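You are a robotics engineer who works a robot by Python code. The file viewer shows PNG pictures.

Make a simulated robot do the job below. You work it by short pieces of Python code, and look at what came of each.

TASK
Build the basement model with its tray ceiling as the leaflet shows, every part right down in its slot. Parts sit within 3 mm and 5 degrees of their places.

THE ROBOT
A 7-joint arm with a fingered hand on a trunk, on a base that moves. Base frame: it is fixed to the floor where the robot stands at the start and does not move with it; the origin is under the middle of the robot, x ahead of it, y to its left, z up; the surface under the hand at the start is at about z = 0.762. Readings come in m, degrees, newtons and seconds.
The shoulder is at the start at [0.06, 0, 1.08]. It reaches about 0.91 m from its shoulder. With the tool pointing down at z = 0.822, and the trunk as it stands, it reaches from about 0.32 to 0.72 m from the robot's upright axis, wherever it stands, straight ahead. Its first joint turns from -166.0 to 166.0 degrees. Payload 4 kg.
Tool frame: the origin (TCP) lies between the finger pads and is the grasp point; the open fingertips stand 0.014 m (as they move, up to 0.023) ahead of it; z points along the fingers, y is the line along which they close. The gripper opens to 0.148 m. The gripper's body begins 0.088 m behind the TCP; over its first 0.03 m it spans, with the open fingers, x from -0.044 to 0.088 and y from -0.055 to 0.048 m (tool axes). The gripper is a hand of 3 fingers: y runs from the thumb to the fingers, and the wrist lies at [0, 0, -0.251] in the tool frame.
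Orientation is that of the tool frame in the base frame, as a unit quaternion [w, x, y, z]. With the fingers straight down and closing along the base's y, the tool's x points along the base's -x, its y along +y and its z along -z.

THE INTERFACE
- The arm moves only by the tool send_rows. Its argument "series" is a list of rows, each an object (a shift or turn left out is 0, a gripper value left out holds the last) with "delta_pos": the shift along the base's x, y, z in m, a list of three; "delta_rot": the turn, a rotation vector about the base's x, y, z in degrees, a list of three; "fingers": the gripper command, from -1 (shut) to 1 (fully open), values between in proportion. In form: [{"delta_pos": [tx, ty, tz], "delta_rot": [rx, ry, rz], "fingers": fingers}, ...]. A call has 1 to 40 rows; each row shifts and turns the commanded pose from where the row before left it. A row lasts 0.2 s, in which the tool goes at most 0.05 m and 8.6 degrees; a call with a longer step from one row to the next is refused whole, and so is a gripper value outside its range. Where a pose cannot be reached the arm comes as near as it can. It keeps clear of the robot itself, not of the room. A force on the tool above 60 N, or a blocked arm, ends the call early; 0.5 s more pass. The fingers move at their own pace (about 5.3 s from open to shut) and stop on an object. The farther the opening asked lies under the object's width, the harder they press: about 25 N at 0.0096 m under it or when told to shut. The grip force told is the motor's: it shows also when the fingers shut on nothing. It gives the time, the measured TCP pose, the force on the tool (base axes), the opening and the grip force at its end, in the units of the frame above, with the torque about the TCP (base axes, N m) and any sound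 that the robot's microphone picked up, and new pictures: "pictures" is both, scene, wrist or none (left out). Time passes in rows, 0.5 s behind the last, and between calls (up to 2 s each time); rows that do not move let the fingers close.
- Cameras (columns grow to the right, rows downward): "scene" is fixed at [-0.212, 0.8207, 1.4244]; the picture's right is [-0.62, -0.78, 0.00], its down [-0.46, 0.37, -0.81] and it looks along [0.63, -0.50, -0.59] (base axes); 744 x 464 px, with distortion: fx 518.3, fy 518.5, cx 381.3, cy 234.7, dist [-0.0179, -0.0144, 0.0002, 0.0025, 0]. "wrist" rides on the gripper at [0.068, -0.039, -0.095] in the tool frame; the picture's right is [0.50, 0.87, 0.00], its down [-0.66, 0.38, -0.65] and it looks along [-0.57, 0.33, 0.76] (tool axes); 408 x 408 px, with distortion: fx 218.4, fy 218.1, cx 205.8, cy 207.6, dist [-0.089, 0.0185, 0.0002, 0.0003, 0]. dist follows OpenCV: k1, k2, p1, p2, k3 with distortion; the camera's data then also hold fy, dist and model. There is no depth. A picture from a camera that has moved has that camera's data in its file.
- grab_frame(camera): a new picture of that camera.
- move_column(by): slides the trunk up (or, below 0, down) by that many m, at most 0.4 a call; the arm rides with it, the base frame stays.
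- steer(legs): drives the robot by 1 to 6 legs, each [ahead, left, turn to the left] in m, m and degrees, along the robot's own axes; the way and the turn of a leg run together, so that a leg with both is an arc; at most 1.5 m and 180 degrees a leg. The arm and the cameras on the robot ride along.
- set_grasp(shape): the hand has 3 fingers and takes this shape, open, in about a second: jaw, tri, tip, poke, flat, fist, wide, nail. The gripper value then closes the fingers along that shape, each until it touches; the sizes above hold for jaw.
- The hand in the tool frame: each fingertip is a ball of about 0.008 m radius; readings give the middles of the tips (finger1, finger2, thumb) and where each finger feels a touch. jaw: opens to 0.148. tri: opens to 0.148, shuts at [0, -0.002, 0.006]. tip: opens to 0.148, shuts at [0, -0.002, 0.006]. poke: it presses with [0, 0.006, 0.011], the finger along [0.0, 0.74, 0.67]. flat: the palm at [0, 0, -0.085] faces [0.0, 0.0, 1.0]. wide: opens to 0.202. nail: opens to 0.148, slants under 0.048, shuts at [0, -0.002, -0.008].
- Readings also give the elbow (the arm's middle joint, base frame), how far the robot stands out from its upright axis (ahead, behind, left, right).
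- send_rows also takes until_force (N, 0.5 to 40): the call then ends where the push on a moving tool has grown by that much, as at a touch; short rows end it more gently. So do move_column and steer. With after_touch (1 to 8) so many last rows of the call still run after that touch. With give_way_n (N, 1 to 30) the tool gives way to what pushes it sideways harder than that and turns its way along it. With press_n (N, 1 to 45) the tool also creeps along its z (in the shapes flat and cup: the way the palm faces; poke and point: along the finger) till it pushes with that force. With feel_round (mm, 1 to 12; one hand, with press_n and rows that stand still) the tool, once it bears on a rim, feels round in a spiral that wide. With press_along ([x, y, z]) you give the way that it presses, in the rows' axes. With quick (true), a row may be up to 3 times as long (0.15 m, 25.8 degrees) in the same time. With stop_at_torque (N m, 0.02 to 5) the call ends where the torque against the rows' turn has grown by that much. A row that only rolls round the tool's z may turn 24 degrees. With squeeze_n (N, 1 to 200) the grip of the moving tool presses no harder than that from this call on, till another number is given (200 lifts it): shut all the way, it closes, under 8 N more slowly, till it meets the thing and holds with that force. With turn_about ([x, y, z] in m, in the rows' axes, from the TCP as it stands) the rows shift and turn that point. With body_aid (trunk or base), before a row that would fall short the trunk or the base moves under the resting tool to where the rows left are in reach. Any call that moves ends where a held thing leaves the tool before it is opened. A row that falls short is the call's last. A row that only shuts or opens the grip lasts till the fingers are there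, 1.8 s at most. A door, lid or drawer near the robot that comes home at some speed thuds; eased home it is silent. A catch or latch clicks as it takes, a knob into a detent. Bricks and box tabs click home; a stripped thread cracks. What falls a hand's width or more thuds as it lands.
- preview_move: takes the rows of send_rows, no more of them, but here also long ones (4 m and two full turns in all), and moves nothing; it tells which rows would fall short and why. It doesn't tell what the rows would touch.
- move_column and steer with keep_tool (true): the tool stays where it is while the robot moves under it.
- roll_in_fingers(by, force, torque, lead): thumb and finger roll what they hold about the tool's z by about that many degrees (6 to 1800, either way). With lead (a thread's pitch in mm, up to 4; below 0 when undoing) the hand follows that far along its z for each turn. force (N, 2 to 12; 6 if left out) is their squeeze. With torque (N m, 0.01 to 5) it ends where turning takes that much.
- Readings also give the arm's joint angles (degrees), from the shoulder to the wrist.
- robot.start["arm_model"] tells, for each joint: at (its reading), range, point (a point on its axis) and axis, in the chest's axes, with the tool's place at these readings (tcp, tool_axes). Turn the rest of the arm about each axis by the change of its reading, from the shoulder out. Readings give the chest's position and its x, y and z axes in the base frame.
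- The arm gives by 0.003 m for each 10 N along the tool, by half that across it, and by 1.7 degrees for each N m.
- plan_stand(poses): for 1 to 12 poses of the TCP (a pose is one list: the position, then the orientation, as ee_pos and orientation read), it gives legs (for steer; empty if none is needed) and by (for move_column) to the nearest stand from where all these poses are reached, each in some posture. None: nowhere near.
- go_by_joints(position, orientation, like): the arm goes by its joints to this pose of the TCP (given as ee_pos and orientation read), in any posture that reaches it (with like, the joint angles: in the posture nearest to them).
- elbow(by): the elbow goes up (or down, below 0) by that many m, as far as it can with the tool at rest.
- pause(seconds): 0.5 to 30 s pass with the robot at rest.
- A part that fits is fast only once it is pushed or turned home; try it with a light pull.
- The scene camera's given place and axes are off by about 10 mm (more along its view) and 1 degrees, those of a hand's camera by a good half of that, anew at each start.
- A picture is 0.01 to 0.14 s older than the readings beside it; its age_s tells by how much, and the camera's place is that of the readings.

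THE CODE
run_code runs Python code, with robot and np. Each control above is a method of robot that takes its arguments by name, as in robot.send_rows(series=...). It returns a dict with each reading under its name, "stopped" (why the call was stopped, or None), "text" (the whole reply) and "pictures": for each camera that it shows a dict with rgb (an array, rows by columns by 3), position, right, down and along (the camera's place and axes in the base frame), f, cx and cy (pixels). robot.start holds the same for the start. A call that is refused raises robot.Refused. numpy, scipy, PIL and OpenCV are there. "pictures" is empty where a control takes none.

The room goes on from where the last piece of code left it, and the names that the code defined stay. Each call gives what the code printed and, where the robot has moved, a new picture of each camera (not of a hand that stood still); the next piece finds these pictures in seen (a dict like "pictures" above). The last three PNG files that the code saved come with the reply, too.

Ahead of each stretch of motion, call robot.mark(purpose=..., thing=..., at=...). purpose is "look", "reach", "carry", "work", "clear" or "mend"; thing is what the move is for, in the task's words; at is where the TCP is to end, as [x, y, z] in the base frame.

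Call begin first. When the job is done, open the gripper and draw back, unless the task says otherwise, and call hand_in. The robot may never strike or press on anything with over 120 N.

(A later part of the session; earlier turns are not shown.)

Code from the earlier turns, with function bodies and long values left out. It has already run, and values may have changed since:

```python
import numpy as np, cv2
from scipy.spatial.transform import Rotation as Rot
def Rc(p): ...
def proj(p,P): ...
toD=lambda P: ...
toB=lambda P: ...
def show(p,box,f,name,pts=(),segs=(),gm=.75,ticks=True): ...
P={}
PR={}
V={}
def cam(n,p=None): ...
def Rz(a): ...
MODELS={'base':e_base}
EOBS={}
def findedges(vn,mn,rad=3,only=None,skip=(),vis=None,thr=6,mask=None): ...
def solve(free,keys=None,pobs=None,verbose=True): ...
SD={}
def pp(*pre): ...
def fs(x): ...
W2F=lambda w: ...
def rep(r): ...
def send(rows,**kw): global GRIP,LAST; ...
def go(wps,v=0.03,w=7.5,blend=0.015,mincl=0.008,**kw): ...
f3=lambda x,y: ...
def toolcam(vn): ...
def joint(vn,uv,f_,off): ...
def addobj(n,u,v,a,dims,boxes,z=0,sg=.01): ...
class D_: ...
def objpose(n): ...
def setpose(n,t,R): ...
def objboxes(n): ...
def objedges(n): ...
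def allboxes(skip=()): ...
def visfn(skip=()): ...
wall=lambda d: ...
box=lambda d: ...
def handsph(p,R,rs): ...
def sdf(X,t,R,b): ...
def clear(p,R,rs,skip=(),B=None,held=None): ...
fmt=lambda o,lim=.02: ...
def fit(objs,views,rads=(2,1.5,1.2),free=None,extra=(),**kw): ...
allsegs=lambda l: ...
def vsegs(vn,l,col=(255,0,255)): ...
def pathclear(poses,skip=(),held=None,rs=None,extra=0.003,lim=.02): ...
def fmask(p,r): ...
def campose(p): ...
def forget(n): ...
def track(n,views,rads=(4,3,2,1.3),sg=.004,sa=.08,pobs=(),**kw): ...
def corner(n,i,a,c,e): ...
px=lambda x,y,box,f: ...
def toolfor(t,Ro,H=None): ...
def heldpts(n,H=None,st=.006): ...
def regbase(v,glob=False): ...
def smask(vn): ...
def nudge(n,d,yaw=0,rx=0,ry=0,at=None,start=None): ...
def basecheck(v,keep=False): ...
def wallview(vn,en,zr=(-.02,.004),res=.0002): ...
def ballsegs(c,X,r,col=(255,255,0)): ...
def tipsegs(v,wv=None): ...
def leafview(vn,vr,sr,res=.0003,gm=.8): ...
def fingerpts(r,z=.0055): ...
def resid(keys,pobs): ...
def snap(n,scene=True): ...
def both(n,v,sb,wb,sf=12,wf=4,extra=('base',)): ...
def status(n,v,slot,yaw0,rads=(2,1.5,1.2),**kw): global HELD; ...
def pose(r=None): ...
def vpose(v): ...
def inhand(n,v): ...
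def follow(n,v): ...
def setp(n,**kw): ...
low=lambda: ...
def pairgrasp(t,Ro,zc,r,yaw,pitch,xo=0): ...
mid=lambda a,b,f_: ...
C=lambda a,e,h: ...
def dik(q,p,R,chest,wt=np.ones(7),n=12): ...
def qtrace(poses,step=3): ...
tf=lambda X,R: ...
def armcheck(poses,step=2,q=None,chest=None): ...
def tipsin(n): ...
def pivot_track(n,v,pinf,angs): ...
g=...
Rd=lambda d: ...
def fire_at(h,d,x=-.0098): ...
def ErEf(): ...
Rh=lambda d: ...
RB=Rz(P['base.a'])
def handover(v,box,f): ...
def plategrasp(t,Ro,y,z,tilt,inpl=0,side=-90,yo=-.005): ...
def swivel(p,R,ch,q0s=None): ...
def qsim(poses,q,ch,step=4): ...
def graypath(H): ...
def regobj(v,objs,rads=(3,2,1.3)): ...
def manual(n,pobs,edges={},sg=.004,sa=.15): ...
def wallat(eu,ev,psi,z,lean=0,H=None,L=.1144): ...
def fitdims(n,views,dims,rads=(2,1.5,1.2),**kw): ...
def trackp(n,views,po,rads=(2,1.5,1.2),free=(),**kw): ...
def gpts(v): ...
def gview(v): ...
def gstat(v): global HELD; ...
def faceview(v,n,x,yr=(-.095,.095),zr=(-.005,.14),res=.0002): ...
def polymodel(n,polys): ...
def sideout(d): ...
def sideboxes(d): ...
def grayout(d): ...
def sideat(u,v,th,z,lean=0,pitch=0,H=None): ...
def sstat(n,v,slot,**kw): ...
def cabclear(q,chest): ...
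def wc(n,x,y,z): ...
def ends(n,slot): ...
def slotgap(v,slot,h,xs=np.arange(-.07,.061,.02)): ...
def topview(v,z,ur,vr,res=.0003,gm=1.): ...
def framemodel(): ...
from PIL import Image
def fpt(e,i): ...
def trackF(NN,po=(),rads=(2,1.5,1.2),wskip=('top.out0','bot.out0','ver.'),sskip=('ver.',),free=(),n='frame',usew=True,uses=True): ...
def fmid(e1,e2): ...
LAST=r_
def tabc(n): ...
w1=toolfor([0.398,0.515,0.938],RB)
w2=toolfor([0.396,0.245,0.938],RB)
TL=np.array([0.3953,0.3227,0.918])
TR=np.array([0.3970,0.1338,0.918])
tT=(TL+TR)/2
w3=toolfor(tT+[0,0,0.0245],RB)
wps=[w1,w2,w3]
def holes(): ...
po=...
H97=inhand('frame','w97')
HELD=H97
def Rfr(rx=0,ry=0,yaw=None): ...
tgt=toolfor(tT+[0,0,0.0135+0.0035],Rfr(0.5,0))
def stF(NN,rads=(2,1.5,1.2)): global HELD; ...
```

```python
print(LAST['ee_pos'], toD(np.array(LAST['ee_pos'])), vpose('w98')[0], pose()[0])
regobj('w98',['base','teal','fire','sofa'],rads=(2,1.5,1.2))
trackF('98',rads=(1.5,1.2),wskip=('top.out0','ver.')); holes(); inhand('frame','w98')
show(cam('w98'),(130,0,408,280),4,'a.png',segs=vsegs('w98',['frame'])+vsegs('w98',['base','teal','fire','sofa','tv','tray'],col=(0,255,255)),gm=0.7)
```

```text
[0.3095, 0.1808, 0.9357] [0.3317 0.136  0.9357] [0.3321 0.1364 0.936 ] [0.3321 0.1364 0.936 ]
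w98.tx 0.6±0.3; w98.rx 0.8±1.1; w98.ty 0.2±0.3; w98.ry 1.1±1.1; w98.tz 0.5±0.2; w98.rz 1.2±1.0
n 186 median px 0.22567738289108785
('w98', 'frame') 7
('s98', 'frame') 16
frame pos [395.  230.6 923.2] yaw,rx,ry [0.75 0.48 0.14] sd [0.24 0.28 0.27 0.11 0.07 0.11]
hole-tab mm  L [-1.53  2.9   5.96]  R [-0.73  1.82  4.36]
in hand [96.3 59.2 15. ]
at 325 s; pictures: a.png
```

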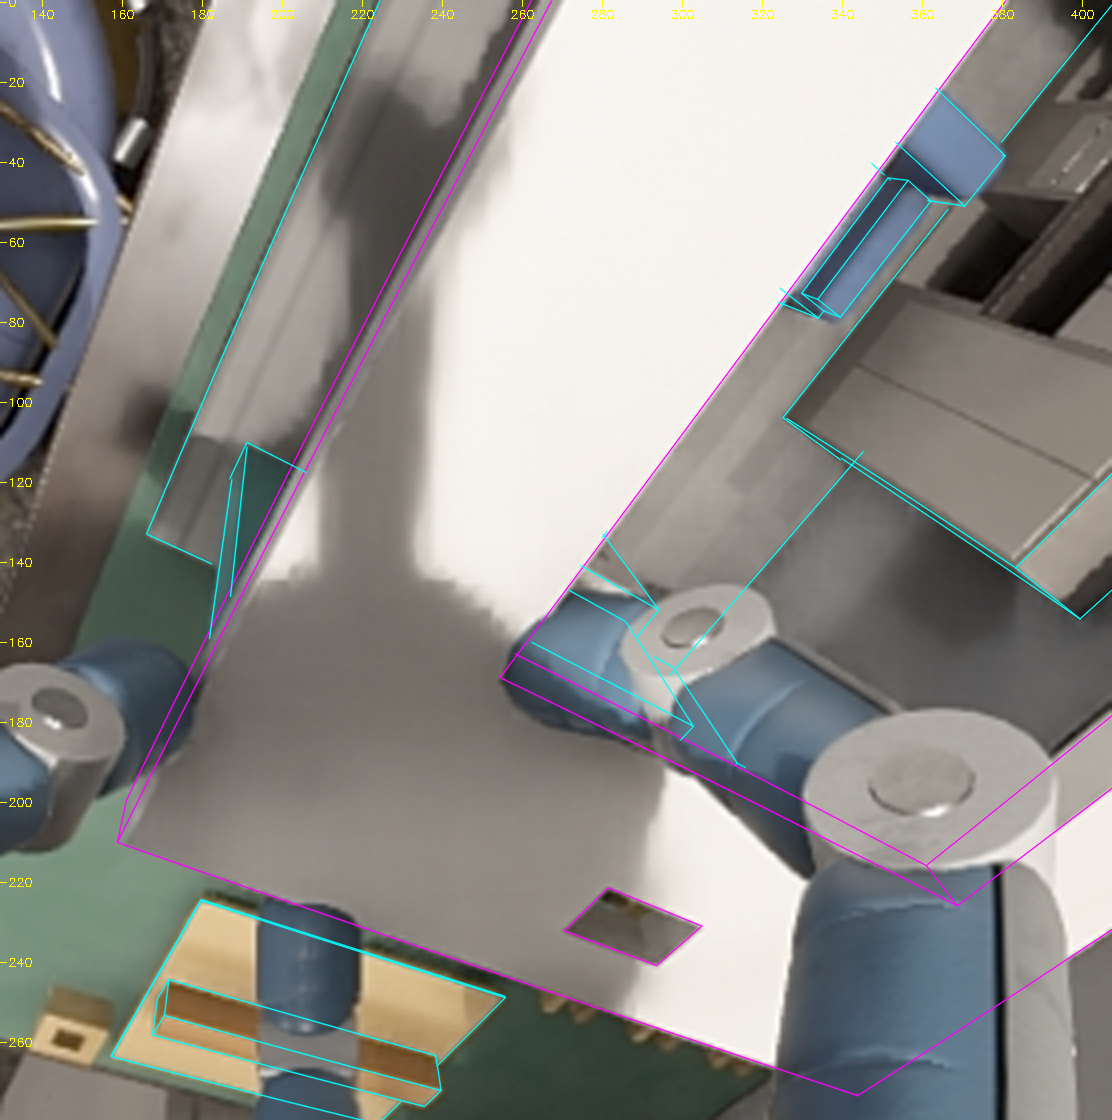

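```python
Pnow={k:P[k] for k in P if k.startswith('frame.')}
for k in ('bl','bh'): P['frame.'+k]=0.0004; PR['frame.'+k]=(0.0004,0.001)
def mS():
    sv={k:P[k] for k in ('frame.x','frame.y','frame.ox','frame.oy','frame.hx','frame.hy','frame.h')}
    b=2*P['frame.bl']
    P['frame.x']+=b;P['frame.y']+=b;P['frame.ox']-=b;P['frame.oy']-=b;P['frame.hx']-=b;P['frame.hy']-=b;P['frame.h']+=P['frame.bh']
    try: return MODELS['frame']()
    finally: P.update(sv)
MODELS['frameS']=mS
setpose('frame',np.array([0.4123,0.5262,0.7715]),Rz(np.radians(0.94)))
print({k:round(P[k],4) for k in P if k.startswith('frame.')})
fr=['frame.'+k for k in ('u','v','a','x','y','ox','oy','hx','hy','hc','h','bl')]
P['frame.bh']=0.0
for k in fr[:-1]: PR[k]=(P[k],0.002 if k!='frame.a' else 0.05)
vw=['w92','w93']; vs=['s92','s93']
frv=[v_+'.'+k for v_ in vw for k in ('tx','ty','tz','rx','ry','rz')]
for r in (2.5,2,1.5,1.2):
    keys=[]; vf=visfn()
    for v_ in vw: findedges(v_,'frame',rad=r,skip=('top.out0','ver.','bot.in'),vis=vf); keys.append((v_,'frame'))
    for v_ in vs: findedges(v_,'frameS',rad=min(r,1.5),skip=('ver.','bot.'),vis=vf); keys.append((v_,'frameS'))
    solve(fr+frv,keys=keys,pobs=[],verbose=True)
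pp('frame'); pp('w92'); pp('w93')
for k in keys: EOBS.pop(k,None)
show(cam('w93'),(130,0,408,290),4,'a.png',segs=vsegs('w93',['frame']),gm=0.7)
show(cam('w92'),(90,0,408,330),3,'b.png',segs=vsegs('w92',['frame']),gm=0.7)
```

```text
{'frame.u': 0.4123, 'frame.v': 0.5262, 'frame.a': 0.0164, 'frame.z': 0.0, 'frame.rx': 0.0, 'frame.ry': 0.0, 'frame.x': 0.1704, 'frame.y': 0.2302, 'frame.h': 0.0103, 'frame.ox': 0.0997, 'frame.oy': 0.1298, 'frame.hx': 0.0213, 'frame.hy': 0.0115, 'frame.hc': 0.095, 'frame.bl': 0.0004, 'frame.bh': 0.0004}
n 326 median px 0.09187470773779227
n 325 median px 0.0703574139006774
n 325 median px 0.06739651566873628
n 324 median px 0.06623533255138914
frame.u 412.3±0.3; frame.v 526.8±0.2; frame.a 20.1±1.3; frame.z 0.0±0.3; frame.rx 0.0±1.1; frame.ry 0.0±2.0; frame.x 170.4±0.3; frame.y 230.2±0.3; frame.h 10.8±0.4; frame.ox 100.1±0.2; frame.oy 130.1±0.2; frame.hx 21.7±0.4; frame.hy 11.5±0.3; frame.hc 95.0±0.2; frame.bl 0.2±0.1; frame.bh 0.0±0.0
w92.tx 0.6±0.2; w92.rx 0.9±1.2; w92.ty -0.4±0.2; w92.ry 1.1±1.2; w92.tz -0.3±0.4; w92.rz 0.1±1.3
w93.tx 0.4±0.2; w93.rx -0.5±1.3; w93.ty 0.7±0.2; w93.ry 0.3±1.4; w93.tz 0.1±0.4; w93.rz 0.3±1.4
at 325 s; pictures: a.png, b.png
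```

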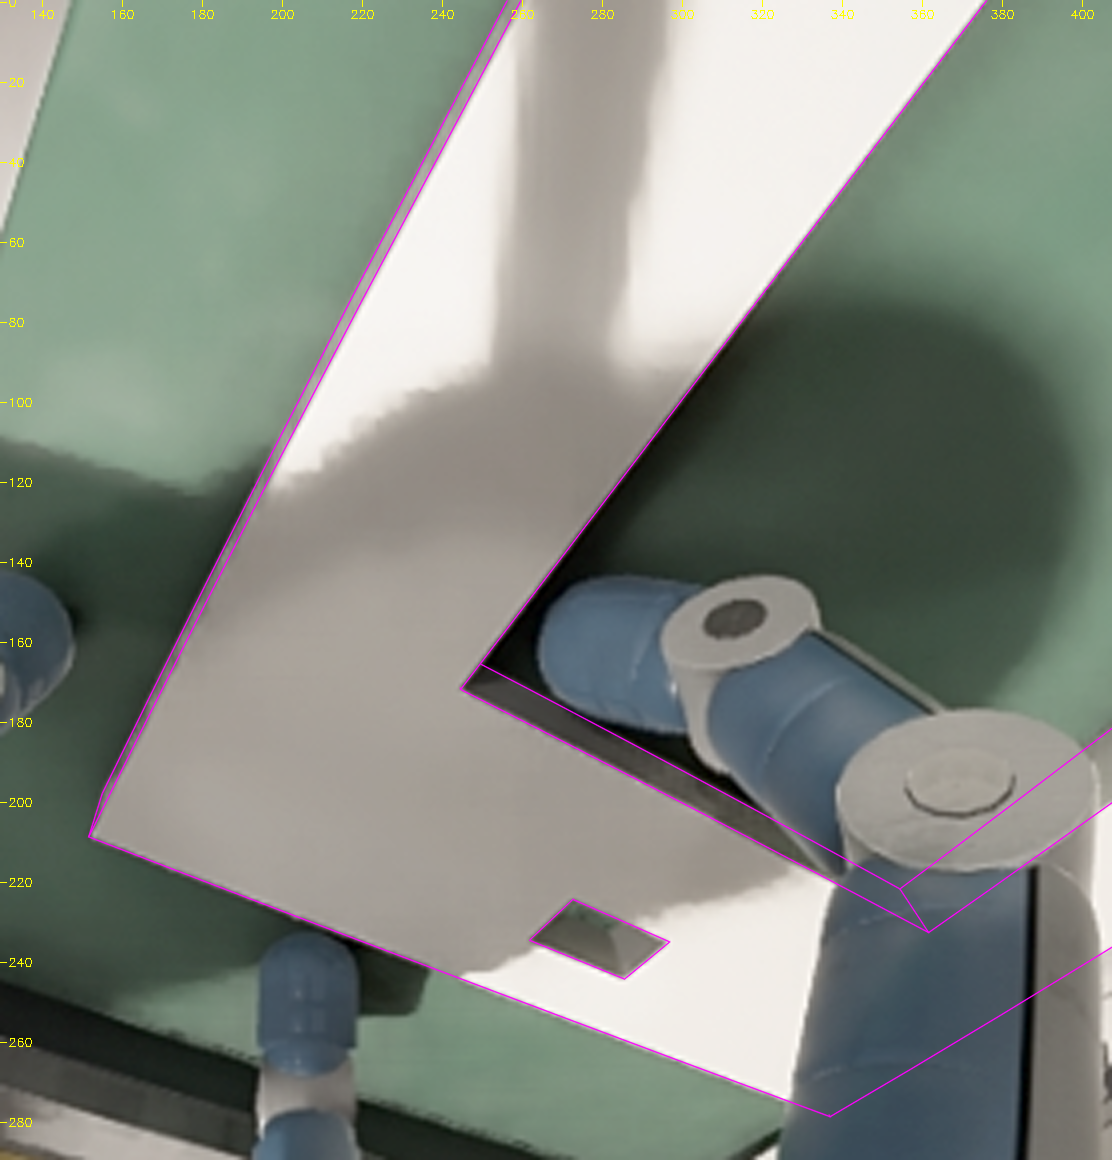

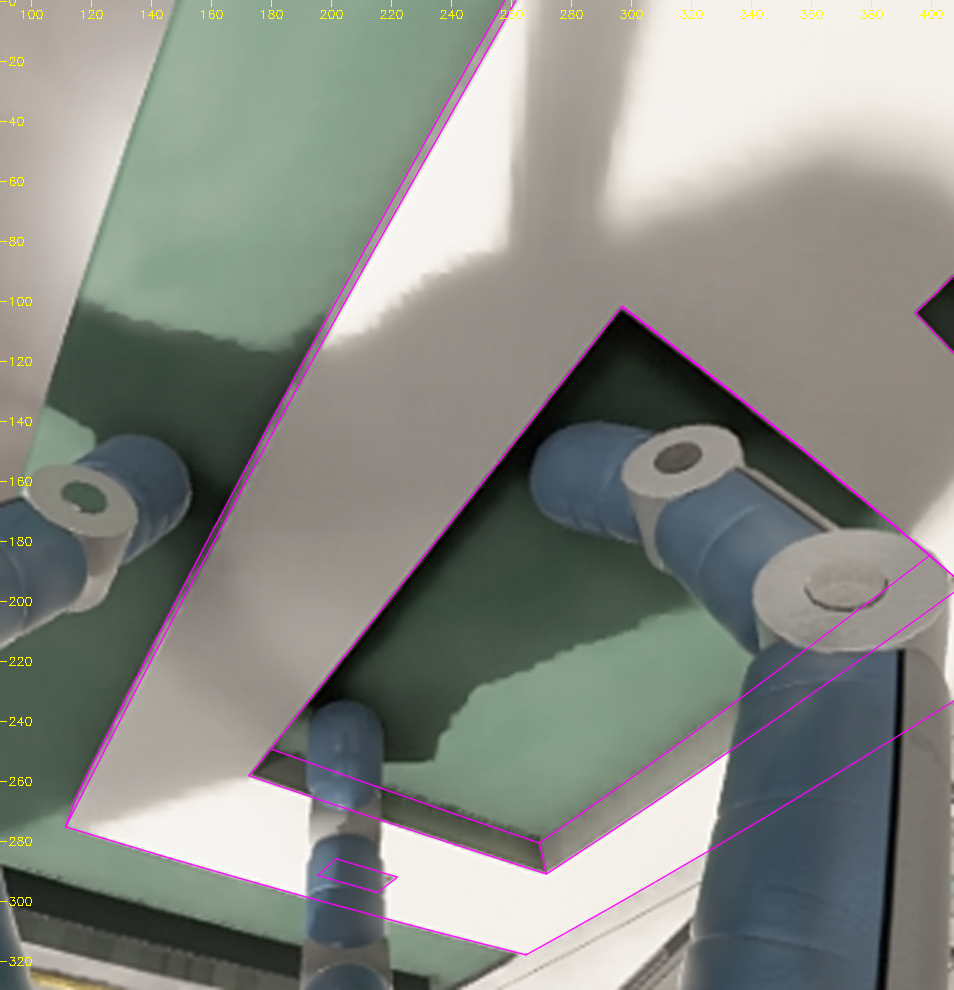

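```python
for k in ('x','y','h','ox','oy','hx','hy','hc','bl'): PR['frame.'+k]=(P['frame.'+k],1e-6)
for k in ('u','v','z','a','rx','ry'): P['frame.'+k]=Pnow['frame.'+k]
def trackF(NN,po=(),rads=(2,1.5,1.2),wskip=('bot.out0','ver.','bot.in','top.in3'),sskip=('ver.',),freew=False):
    n='frame'; forget(n)
    ks=[n+'.'+k for k in ('u','v','z','a','rx','ry')]
    for k in ks: PR[k]=(P[k],0.004 if k[-1] in 'uvz' else 0.08)
    fr=['w'+NN+'.'+k for k in ('tx','ty','tz','rx','ry','rz')] if freew else []
    for r in rads:
        vf=visfn(); keys=[('w'+NN,n),('s'+NN,'frameS')]
        findedges('w'+NN,n,rad=r,skip=wskip,vis=vf)
        findedges('s'+NN,'frameS',rad=min(r,2),skip=sskip,vis=vf)
        if freew:
            for o in ('base','teal','fire','sofa'):
                findedges('w'+NN,o,rad=min(r,1.5),vis=visfn(('plate',)) if o=='base' else vf); keys.append(('w'+NN,o))
        solve(ks+fr,keys=keys,pobs=list(po),verbose=(r==rads[-1]))
    for k in keys: EOBS.pop(k,None)
    print(n,'pos',np.round(objpose(n)[0]*1000,1),'yaw,rx,ry',np.round(np.degrees([P[k] for k in ks[3:]]),2),'sd',np.round([SD[k]*(1000 if i<3 else 57.3) for i,k in enumerate(ks)],2))
trackF('98',[('w98',fpt('top.out0',0),(161.3,210.3),0.3)],rads=(3,2,1.5,1.2),freew=True); holes(); pp('w98'); inhand('frame','w98'); tipsin('frame')
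show(cam('w98'),(130,0,408,280),4,'b.png',segs=vsegs('w98',['frame'])+vsegs('w98',['base','teal','fire','sofa'],col=(0,255,255)),gm=0.7)
show(cam('s98'),(320,155,500,270),9,'a.png',segs=vsegs('s98',['frame']),gm=1.3)
```

```text
n 326 median px 0.2082979425859957
frame pos [396.  229.7 921.9] yaw,rx,ry [0.85 0.59 0.05] sd [0.27 0.32 0.29 0.11 0.07 0.11]
hole-tab mm  L [-0.69  2.03  4.85]  R [0.42 0.95 2.88]
w98.tx 0.6±0.2; w98.rx 1.1±1.1; w98.ty 0.3±0.3; w98.ry 1.2±1.0; w98.tz 0.5±0.2; w98.rz 1.0±0.9
in hand [95.4 60.2 16.3]
tips in part [[-44.4, -59.0, 9.8], [-50.6, -119.0, 10.9], [-91.9, -90.1, 9.1]]
at 325 s; pictures: b.png, a.png
```

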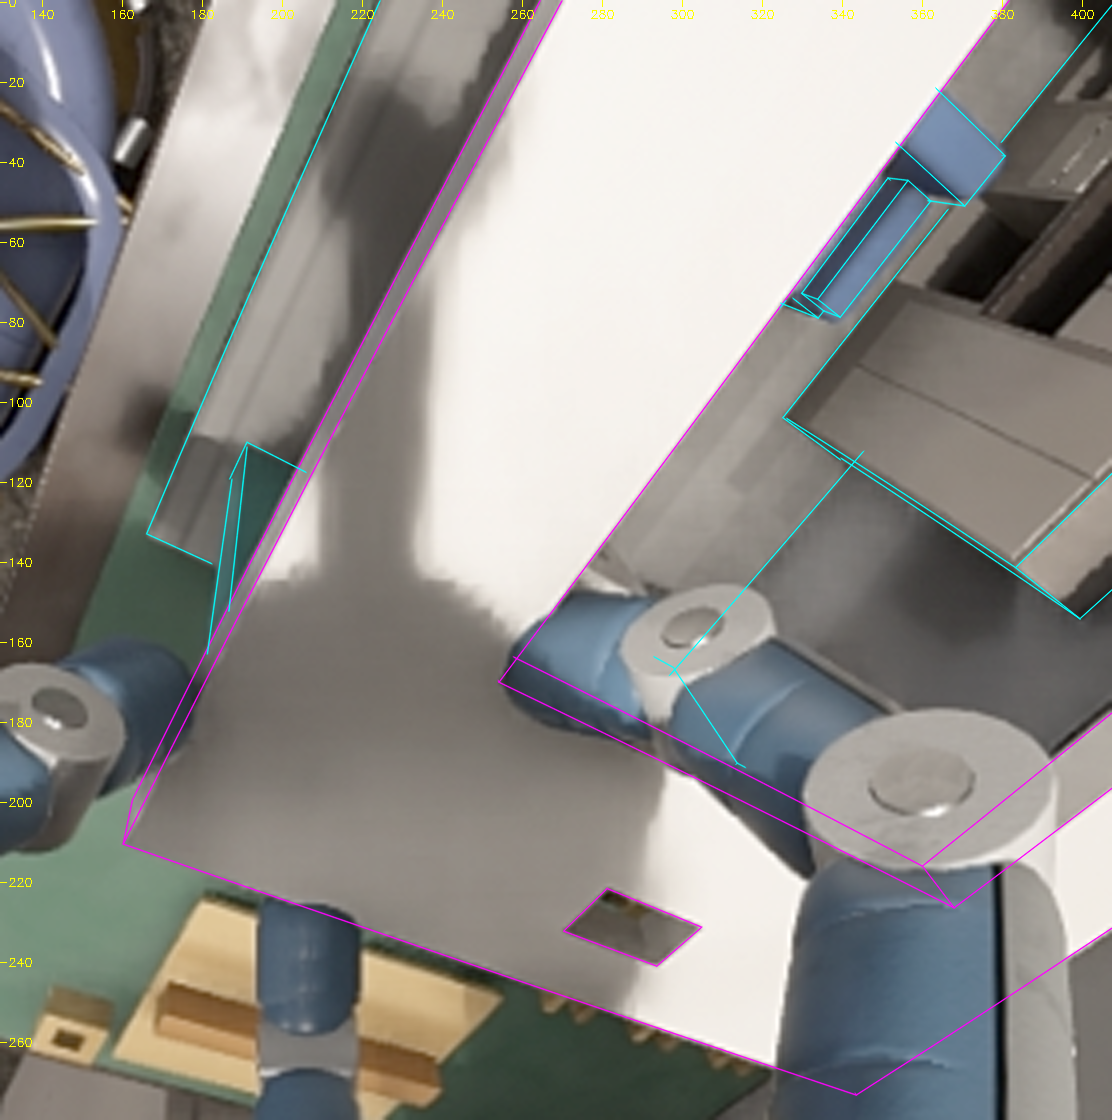

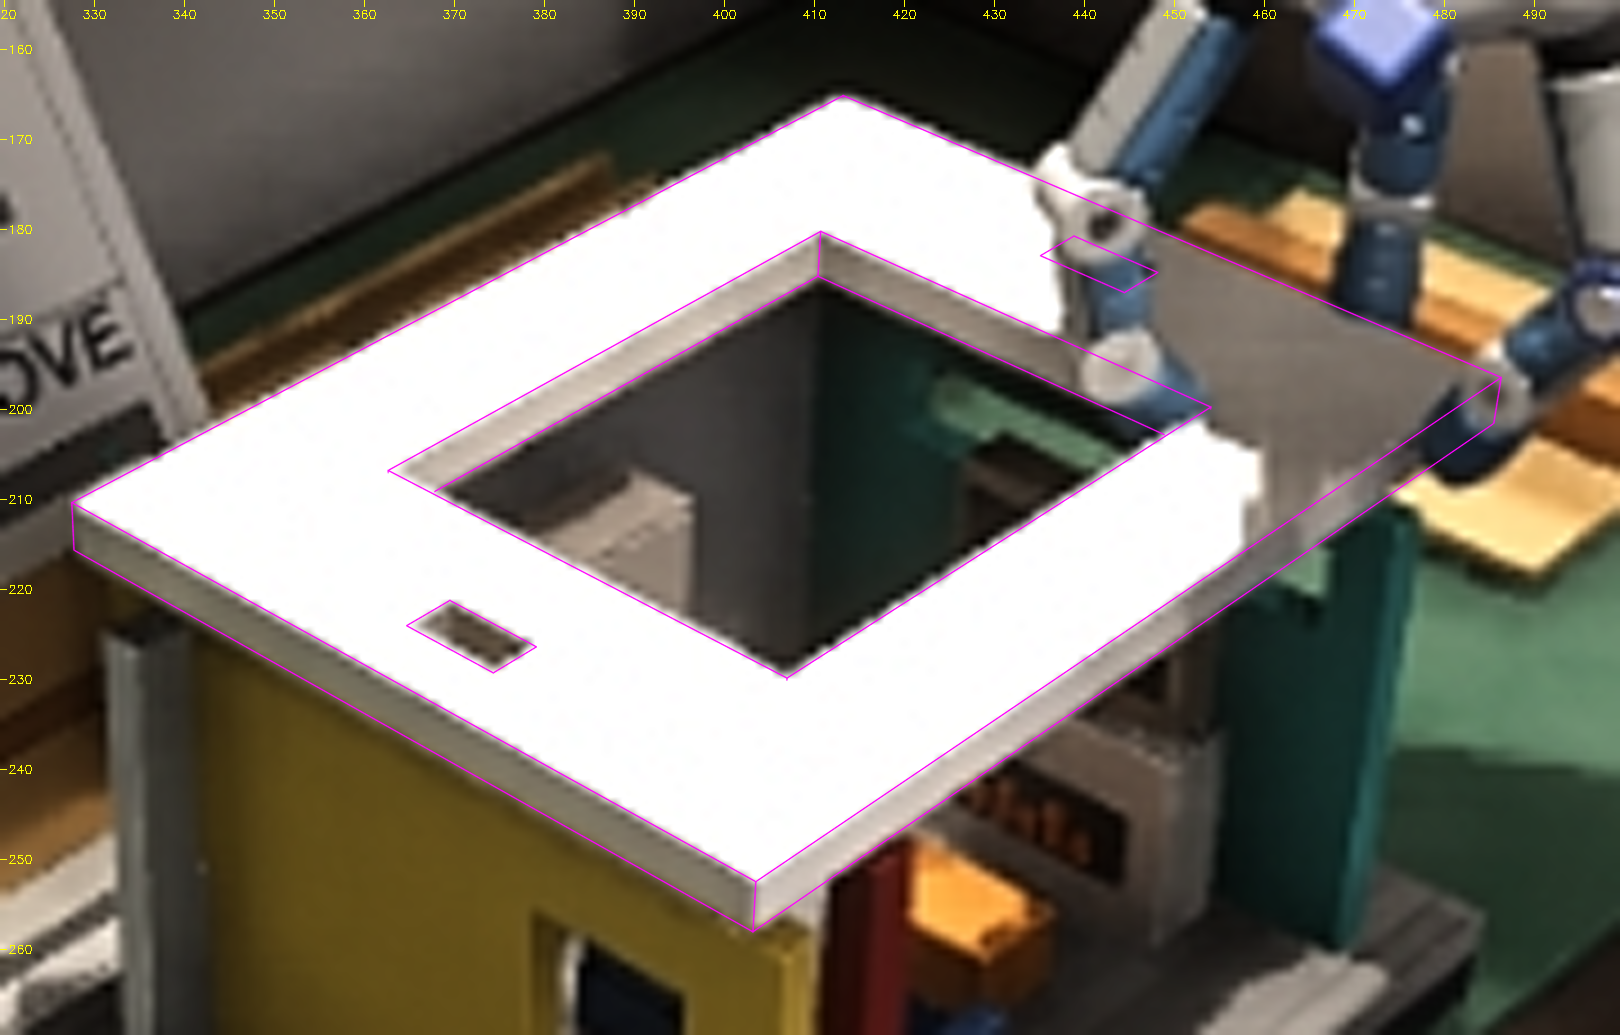

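```python
HELD=inhand('frame','w98')
robot.mark(purpose='carry',thing='ceiling frame',at=toB(toolfor(tT,RB)[0]).tolist())
tg=nudge('frame',[0.1,-1.4,-1.8],yaw=-0.28,rx=-0.1)
go([tg],v=0.002,w=0.5)
def stF(NN,rads=(2,1.5,1.2)):
    global HELD
    snap('w'+NN); snap('s'+NN); follow('frame','w'+NN)
    trackF(NN,rads=rads,freew=True)
    HELD=inhand('frame','w'+NN); tipsin('frame'); holes()
    both(['frame'],NN,(320,155,500,275),(140,0,408,270),sf=6,wf=3,extra=('yel','teal'))
stF('99')
```

```text
in hand [95.4 60.2 16.3]
rows 3 cabinet mm [37 38] min 37 ik err 0.0 q [-43.  -6. -10. 106.  -1.  79.  29.]
t 325.8 stop: None | pos [331.5 134.1 934.1] yaw -92.8 zaxis [ 0.0228  0.0007 -0.9997] F [-0.5  0.3 -1. ] T [-0.13  0.12  0.01] w 0.0499 grip 13.8
   tips [[34.3, 19.1, 5.7], [-25.9, 15.1, 5.4], [0.8, -26.8, 5.4]] q [-43.4, -6.1, -9.3, 105.8, -1.7, 79.0, 29.2] chest z 0.8655 cab 39
    ['touch: [[0.0299, 0.0179, 0.0052], [-0.0212, 0.015, 0.0051], [0.0001, -0.0203, 0.0052]]', "joints allow a turn about the tool's z of: [140.0, -200.0]"]
n 317 median px 0.18181118532657914
frame pos [397.  227.4 920.2] yaw,rx,ry [ 0.22 -0.02 -0.41] sd [0.28 0.33 0.3  0.12 0.07 0.11]
in hand [95.8 60.  15.4]
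tips in part [[-44.3, -59.3, 9.0], [-51.4, -119.2, 9.2], [-91.8, -90.3, 8.4]]
hole-tab mm  L [ 1.29 -0.3   2.19]  R [ 0.31 -1.41  2.26]
at 326 s; pictures: scene, wrist, a.png
```

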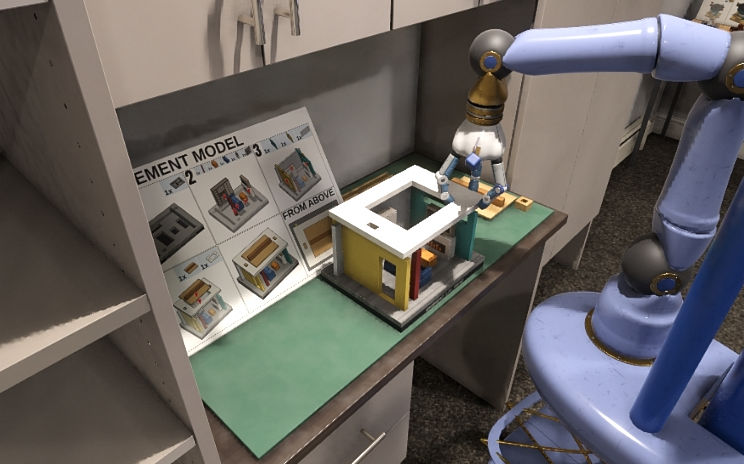

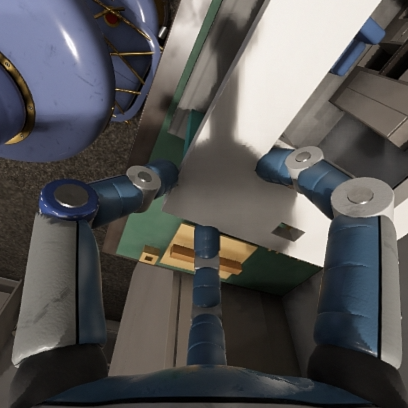

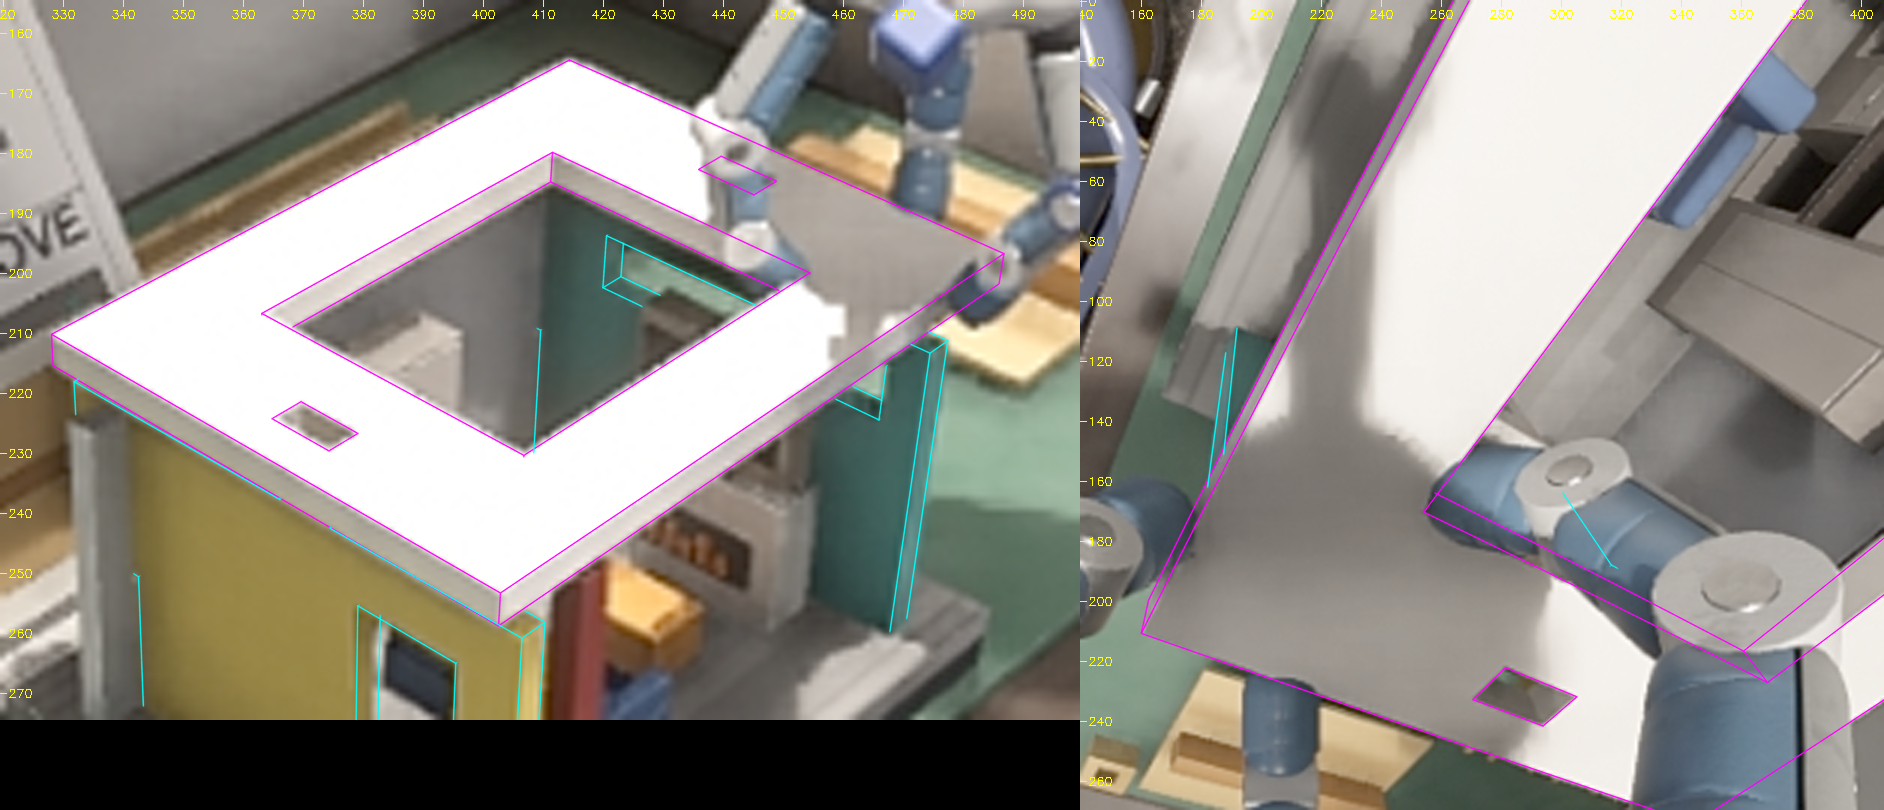

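```python
a1=nudge('frame',[-0.55,0.6,-1.0],yaw=0.2,ry=0.2)
a2=(a1[0]+[0,0,-0.0152],a1[1])
go([a1,a2],v=0.002,w=0.5,blend=0.0005,until_force=3.5)
stF('100',rads=(4,3,2,1.5,1.2))
```

```text
rows 11 cabinet mm [39 41 43 45 48 49] min 39 ik err 0.0 q [-43.  -5.  -9. 108.  -2.  76.  29.]
t 328.8 stop: stopped in row 11: the force on the tool changed by as much as was asked; the commanded pose now lies on the row's line, as far along as the tool got | pos [330.1 134.9 920. ] yaw -92.4 zaxis [ 0.02    0.001  -0.9998] F [ 0.2 -0.1 -0.2] T [-0.09  0.07  0.02] w 0.0494 grip 14.1
   tips [[34.3, 19.1, 5.7], [-25.6, 16.4, 4.3], [0.8, -26.8, 5.4]] q [-43.2, -5.7, -9.2, 108.0, -1.4, 76.7, 28.7] chest z 0.8654 cab 49
    ['touch: [[0.0295, 0.0183, 0.0052], [-0.0217, 0.0145, 0.0042], [-0.0007, -0.0208, 0.0058]]', "joints allow a turn about the tool's z of: [140.0, -200.0]", "stopped in row 11: the force on the tool changed by as much as was asked; the commanded pose now lies on the row's line, as far along as the tool got"]
n 349 median px 0.23077953536397622
frame pos [396.3 228.6 905.3] yaw,rx,ry [ 0.6   0.19 -0.08] sd [0.29 0.33 0.32 0.12 0.07 0.11]
in hand [95.9 60.6 16.2]
tips in part [[-44.8, -59.4, 9.8], [-50.7, -119.1, 11.3], [-92.4, -90.5, 9.3]]
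hole-tab mm  L [ -0.04   0.94 -12.43]  R [  0.24  -0.15 -13.05]
at 329 s; pictures: scene, wrist, a.png
```

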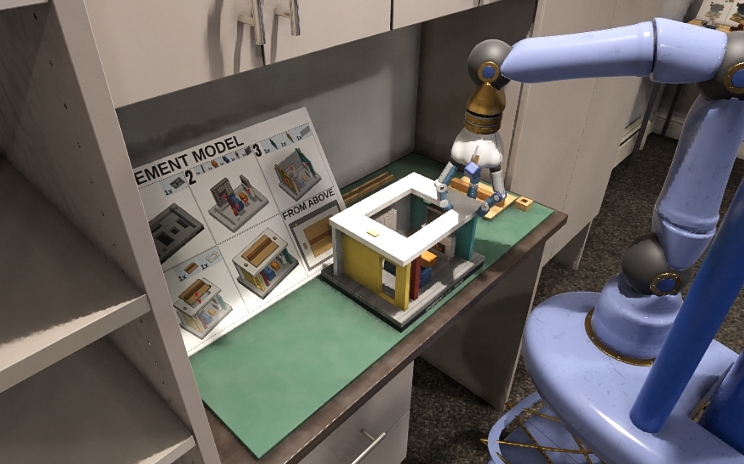

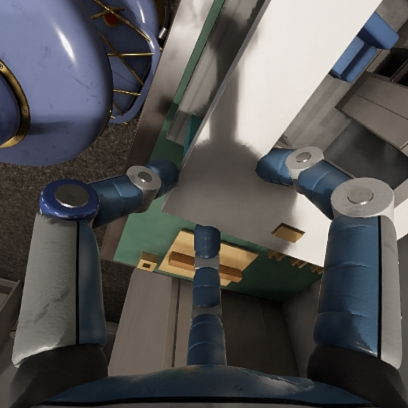

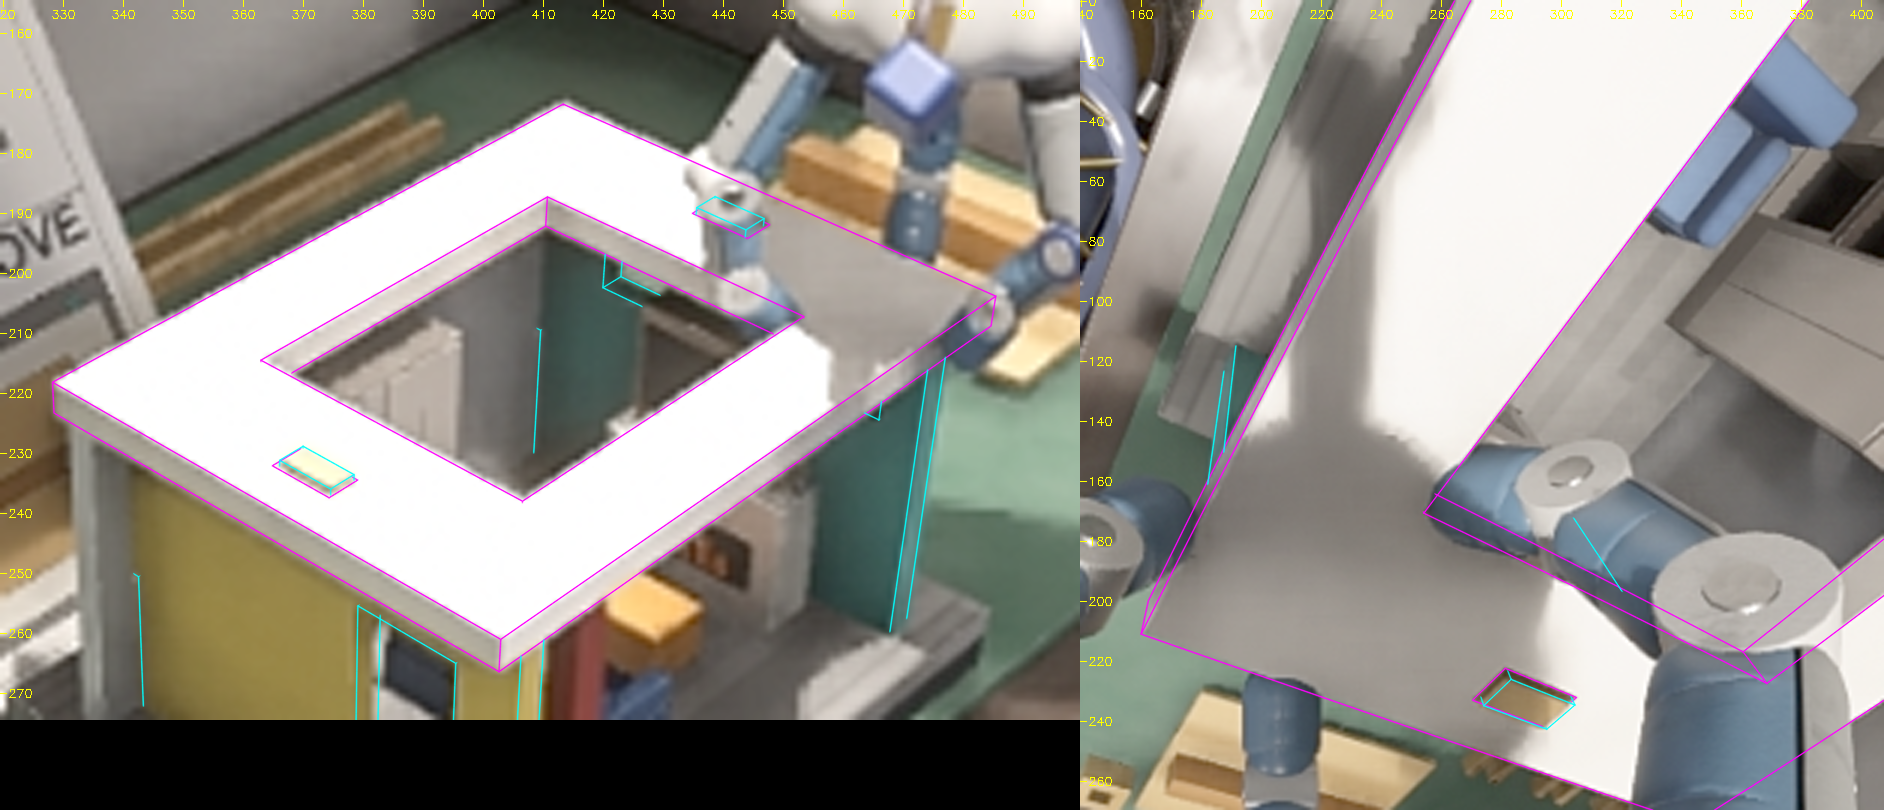

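```python
p,R=pose()
robot.mark(purpose='clear',thing='ceiling frame',at=toB(p).tolist())
send([{'fingers':W2F(0.076)}])
snap('w101'); snap('s101')
trackF('101',rads=(2,1.5,1.2),freew=True,wskip=('bot.out0','ver.','bot.in','top.h'),sskip=('ver.','top.h')); holes(); tipsin('frame')
basecheck('s101')
both(['frame'],'101',(320,155,500,325),(140,0,408,300),sf=5,wf=3,extra=('yel','teal','gray','post','tray'))
```

```text
t 330.3 stop: None | pos [330.1 135.  919.8] yaw -92.4 zaxis [ 0.0218  0.0051 -0.9998] F [-0.1 -0.6  0.6] T [ 0.01  0.02 -0.01] w 0.0771 grip 0.0
   tips [[41.0, 24.2, 5.6], [-40.2, 22.9, 5.9], [0.2, -45.7, 6.2]] q [-43.2, -5.9, -9.3, 108.2, -1.3, 76.4, 28.6] chest z 0.8655 cab 49
    ['mean force: [0.27, 0.01, 0.05]', "joints allow a turn about the tool's z of: [140.0, -200.0]"]
n 334 median px 0.2100265566894566
frame pos [395.6 229.7 906.1] yaw,rx,ry [0.68 0.2  0.05] sd [0.28 0.32 0.31 0.14 0.08 0.11]
hole-tab mm  L [ -0.79   2.   -11.6 ]  R [ -0.22   0.91 -12.28]
tips in part [[-38.7, -53.6, 9.4], [-44.3, -134.6, 9.0], [-110.7, -90.6, 7.1]]
base shift mm,mm,mrad [-0.01  0.11 -0.05]
at 330 s; pictures: scene, wrist, a.png
```

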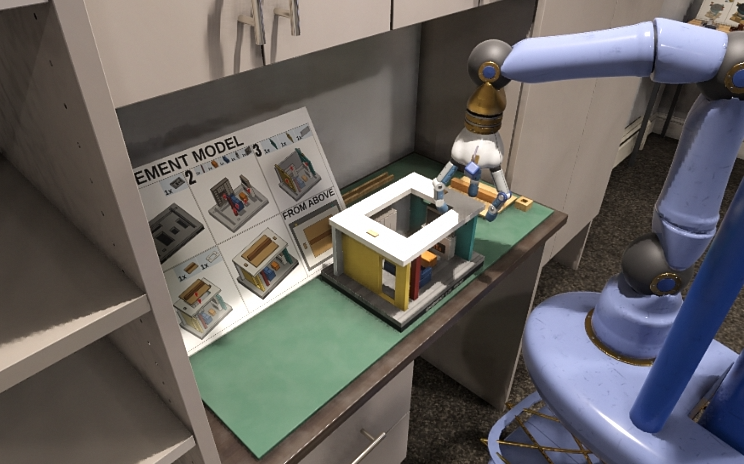

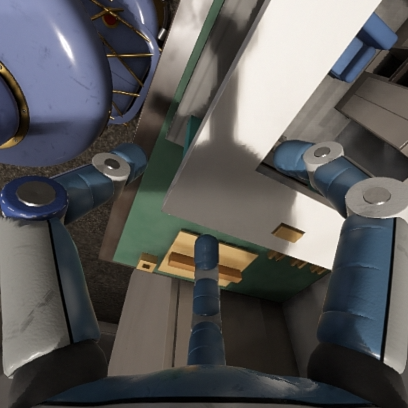

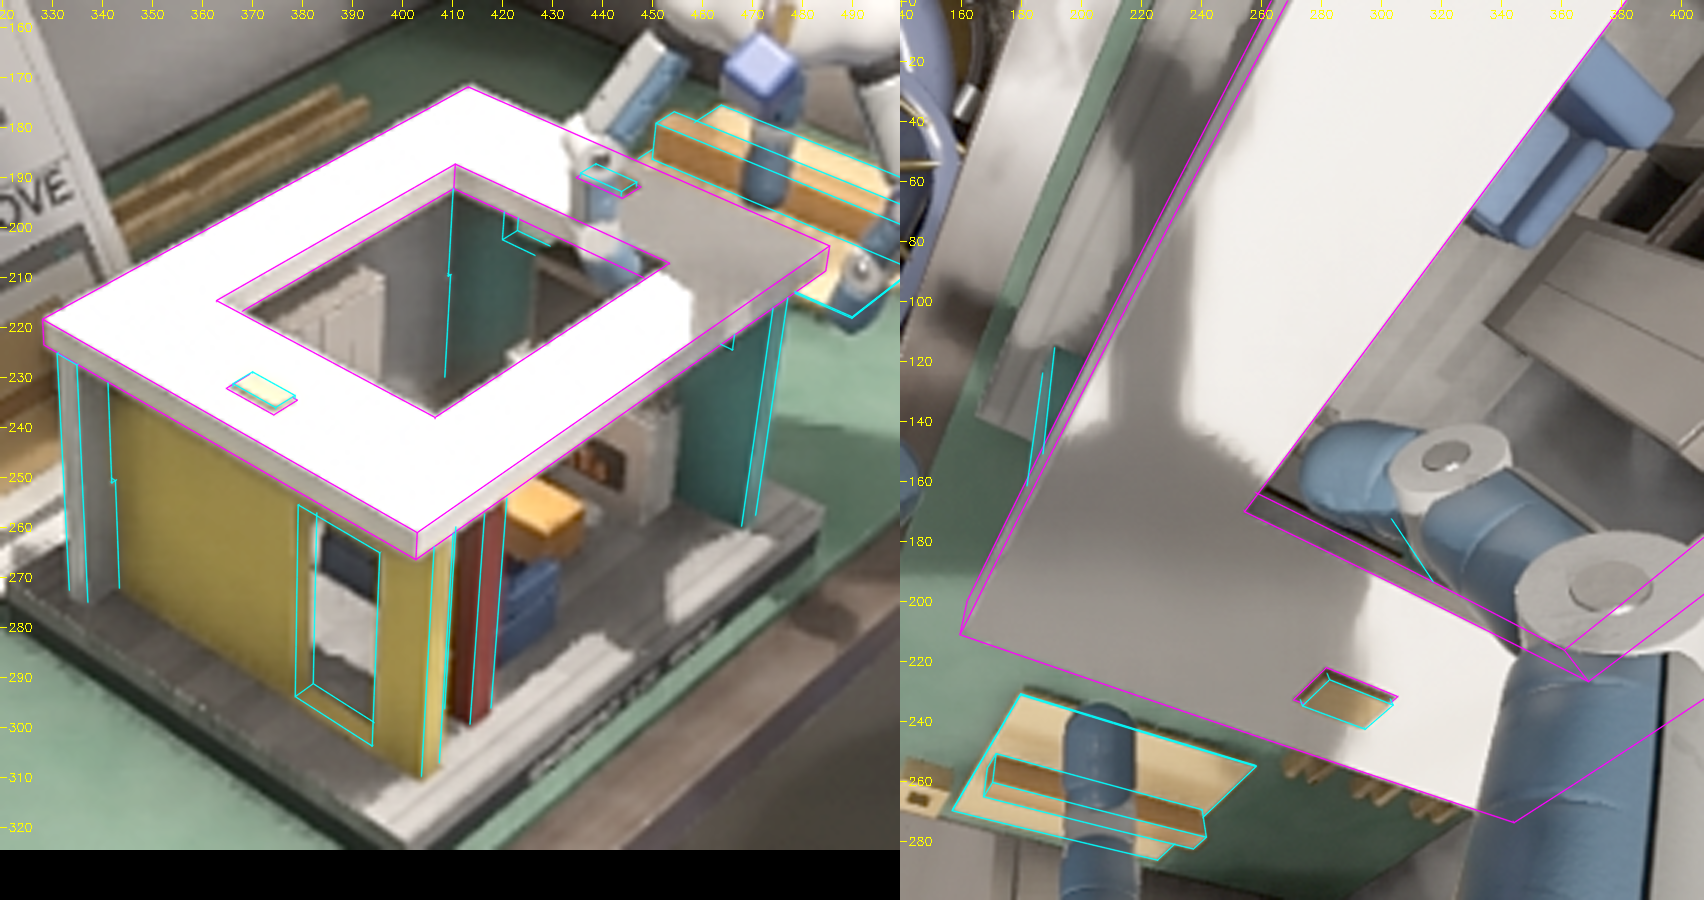

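```python
setpose('frame',np.array([0.3962,0.2288,0.9052]),Rz(np.radians(0.64)))
tt,Rt=objpose('tray')
cands=[]
for vn in V:
    if vn[0]!='w': continue
    c=cam(vn); X=toB(tt+[0,0,0.01]); d=X-c['position']
    cc=Rc(c)@d if (Rc(c)@d)[2]>0 else None
    z_=np.dot(d,c['along'])
    if z_<=0: continue
    uv=proj(c,X[None])[0]
    ang=np.degrees(np.arccos(z_/np.linalg.norm(d)))
    if ang<50 and 0<uv[0]<408 and 0<uv[1]<380:
        cands.append((vn,np.round(uv),round(np.degrees(np.arcsin(-d[2]/np.linalg.norm(d)))),round(np.linalg.norm(d),2)))
for c_ in cands: print(c_)
```

```text
('w0', array([16., 93.]), 49, np.float64(0.5))
('w2', array([138.,  39.]), 76, np.float64(0.23))
('w17', array([  4., 158.]), 46, np.float64(0.28))
('w18', array([ 20., 161.]), 41, np.float64(0.28))
('w19', array([ 20., 161.]), 41, np.float64(0.28))
('w20', array([ 32., 123.]), 48, np.float64(0.28))
('w26', array([ 36., 231.]), 34, np.float64(0.36))
('w27', array([ 71., 109.]), 12, np.float64(0.38))
('w27b', array([ 71., 109.]), 12, np.float64(0.38))
('w28', array([39., 51.]), 4, np.float64(0.38))
('w31', array([155., 282.]), 40, np.float64(0.41))
('w32', array([267., 300.]), 30, np.float64(0.48))
('w33', array([330., 198.]), 20, np.float64(0.38))
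('w34', array([334., 221.]), 15, np.float64(0.37))
('w35', array([337., 221.]), 15, np.float64(0.37))
('w36', array([342., 211.]), 39, np.float64(0.35))
('w37', array([342., 210.]), 39, np.float64(0.35))
('w38', array([342., 210.]), 39, np.float64(0.35))
('w46', array([373., 225.]), 38, np.float64(0.37))
('w47', array([382., 231.]), 34, np.float64(0.34))
('w48', array([384., 231.]), 34, np.float64(0.34))
('w49', array([367., 220.]), 37, np.float64(0.36))
('w50', array([244., 264.]), 35, np.float64(0.38))
('w51', array([247., 270.]), 35, np.float64(0.38))
('w52', array([249., 275.]), 33, np.float64(0.37))
('w53', array([249., 275.]), 33, np.float64(0.37))
('w54', array([314., 137.]), 57, np.float64(0.25))
('w55', array([335., 154.]), 50, np.float64(0.22))
('w56', array([164., 309.]), 23, np.float64(0.52))
('w57', array([162., 308.]), 22, np.float64(0.52))
('w58', array([160., 314.]), 20, np.float64(0.52))
('w59', array([159., 314.]), 20, np.float64(0.52))
('w60', array([144., 276.]), 28, np.float64(0.52))
('w64', array([104., 170.]), 74, np.float64(0.26))
('w65', array([ 63., 335.]), 39, np.float64(0.4))
('w66', array([ 72., 342.]), 38, np.float64(0.39))
('w67', array([ 68., 350.]), 36, np.float64(0.39))
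('w68', array([ 69., 350.]), 36, np.float64(0.39))
('w69', array([ 87., 176.]), 33, np.float64(0.38))
('w70', array([ 86., 168.]), 34, np.float64(0.35))
('w71', array([ 92., 159.]), 36, np.float64(0.36))
('w80', array([ 26., 132.]), 37, np.float64(0.33))
('w81', array([ 21., 162.]), 31, np.float64(0.34))
('w82', array([ 29., 152.]), 34, np.float64(0.35))
('w90', array([116., 369.]), 11, np.float64(0.71))
('w93', array([132., 371.]), 9, np.float64(0.62))
('w94', array([132., 372.]), 9, np.float64(0.62))
('w95', array([138., 352.]), 13, np.float64(0.63))
('w96', array([138., 352.]), 13, np.float64(0.63))
('w97', array([205., 254.]), 38, np.float64(0.43))
('w98', array([205., 257.]), 37, np.float64(0.42))
('w99', array([207., 255.]), 36, np.float64(0.42))
('w100', array([206., 263.]), 35, np.float64(0.41))
('w101', array([206., 263.]), 35, np.float64(0.41))
at 330 s; pictures: none, as the robot has not moved
```

```python
ims=[]
for vn in ('w27','w28','w33','w34','w35','w55'):
    c=cam(vn); uv=proj(c,toB(tt+[0,0,0.01])[None])[0]
    x0=int(np.clip(uv[0]-70,0,268)); y0=int(np.clip(uv[1]-70,0,268))
    im=cv2.resize(g(c['rgb'][y0:y0+140,x0:x0+140],0.6),None,fx=4,fy=4,interpolation=cv2.INTER_CUBIC).copy()
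    cv2.putText(im,vn,(5,20),0,0.7,(255,255,0),2); ims.append(im)
Image.fromarray(np.vstack([np.hstack(ims[:3]),np.hstack(ims[3:])])).save('a.png')
```

```text
at 330 s; pictures: a.png
```

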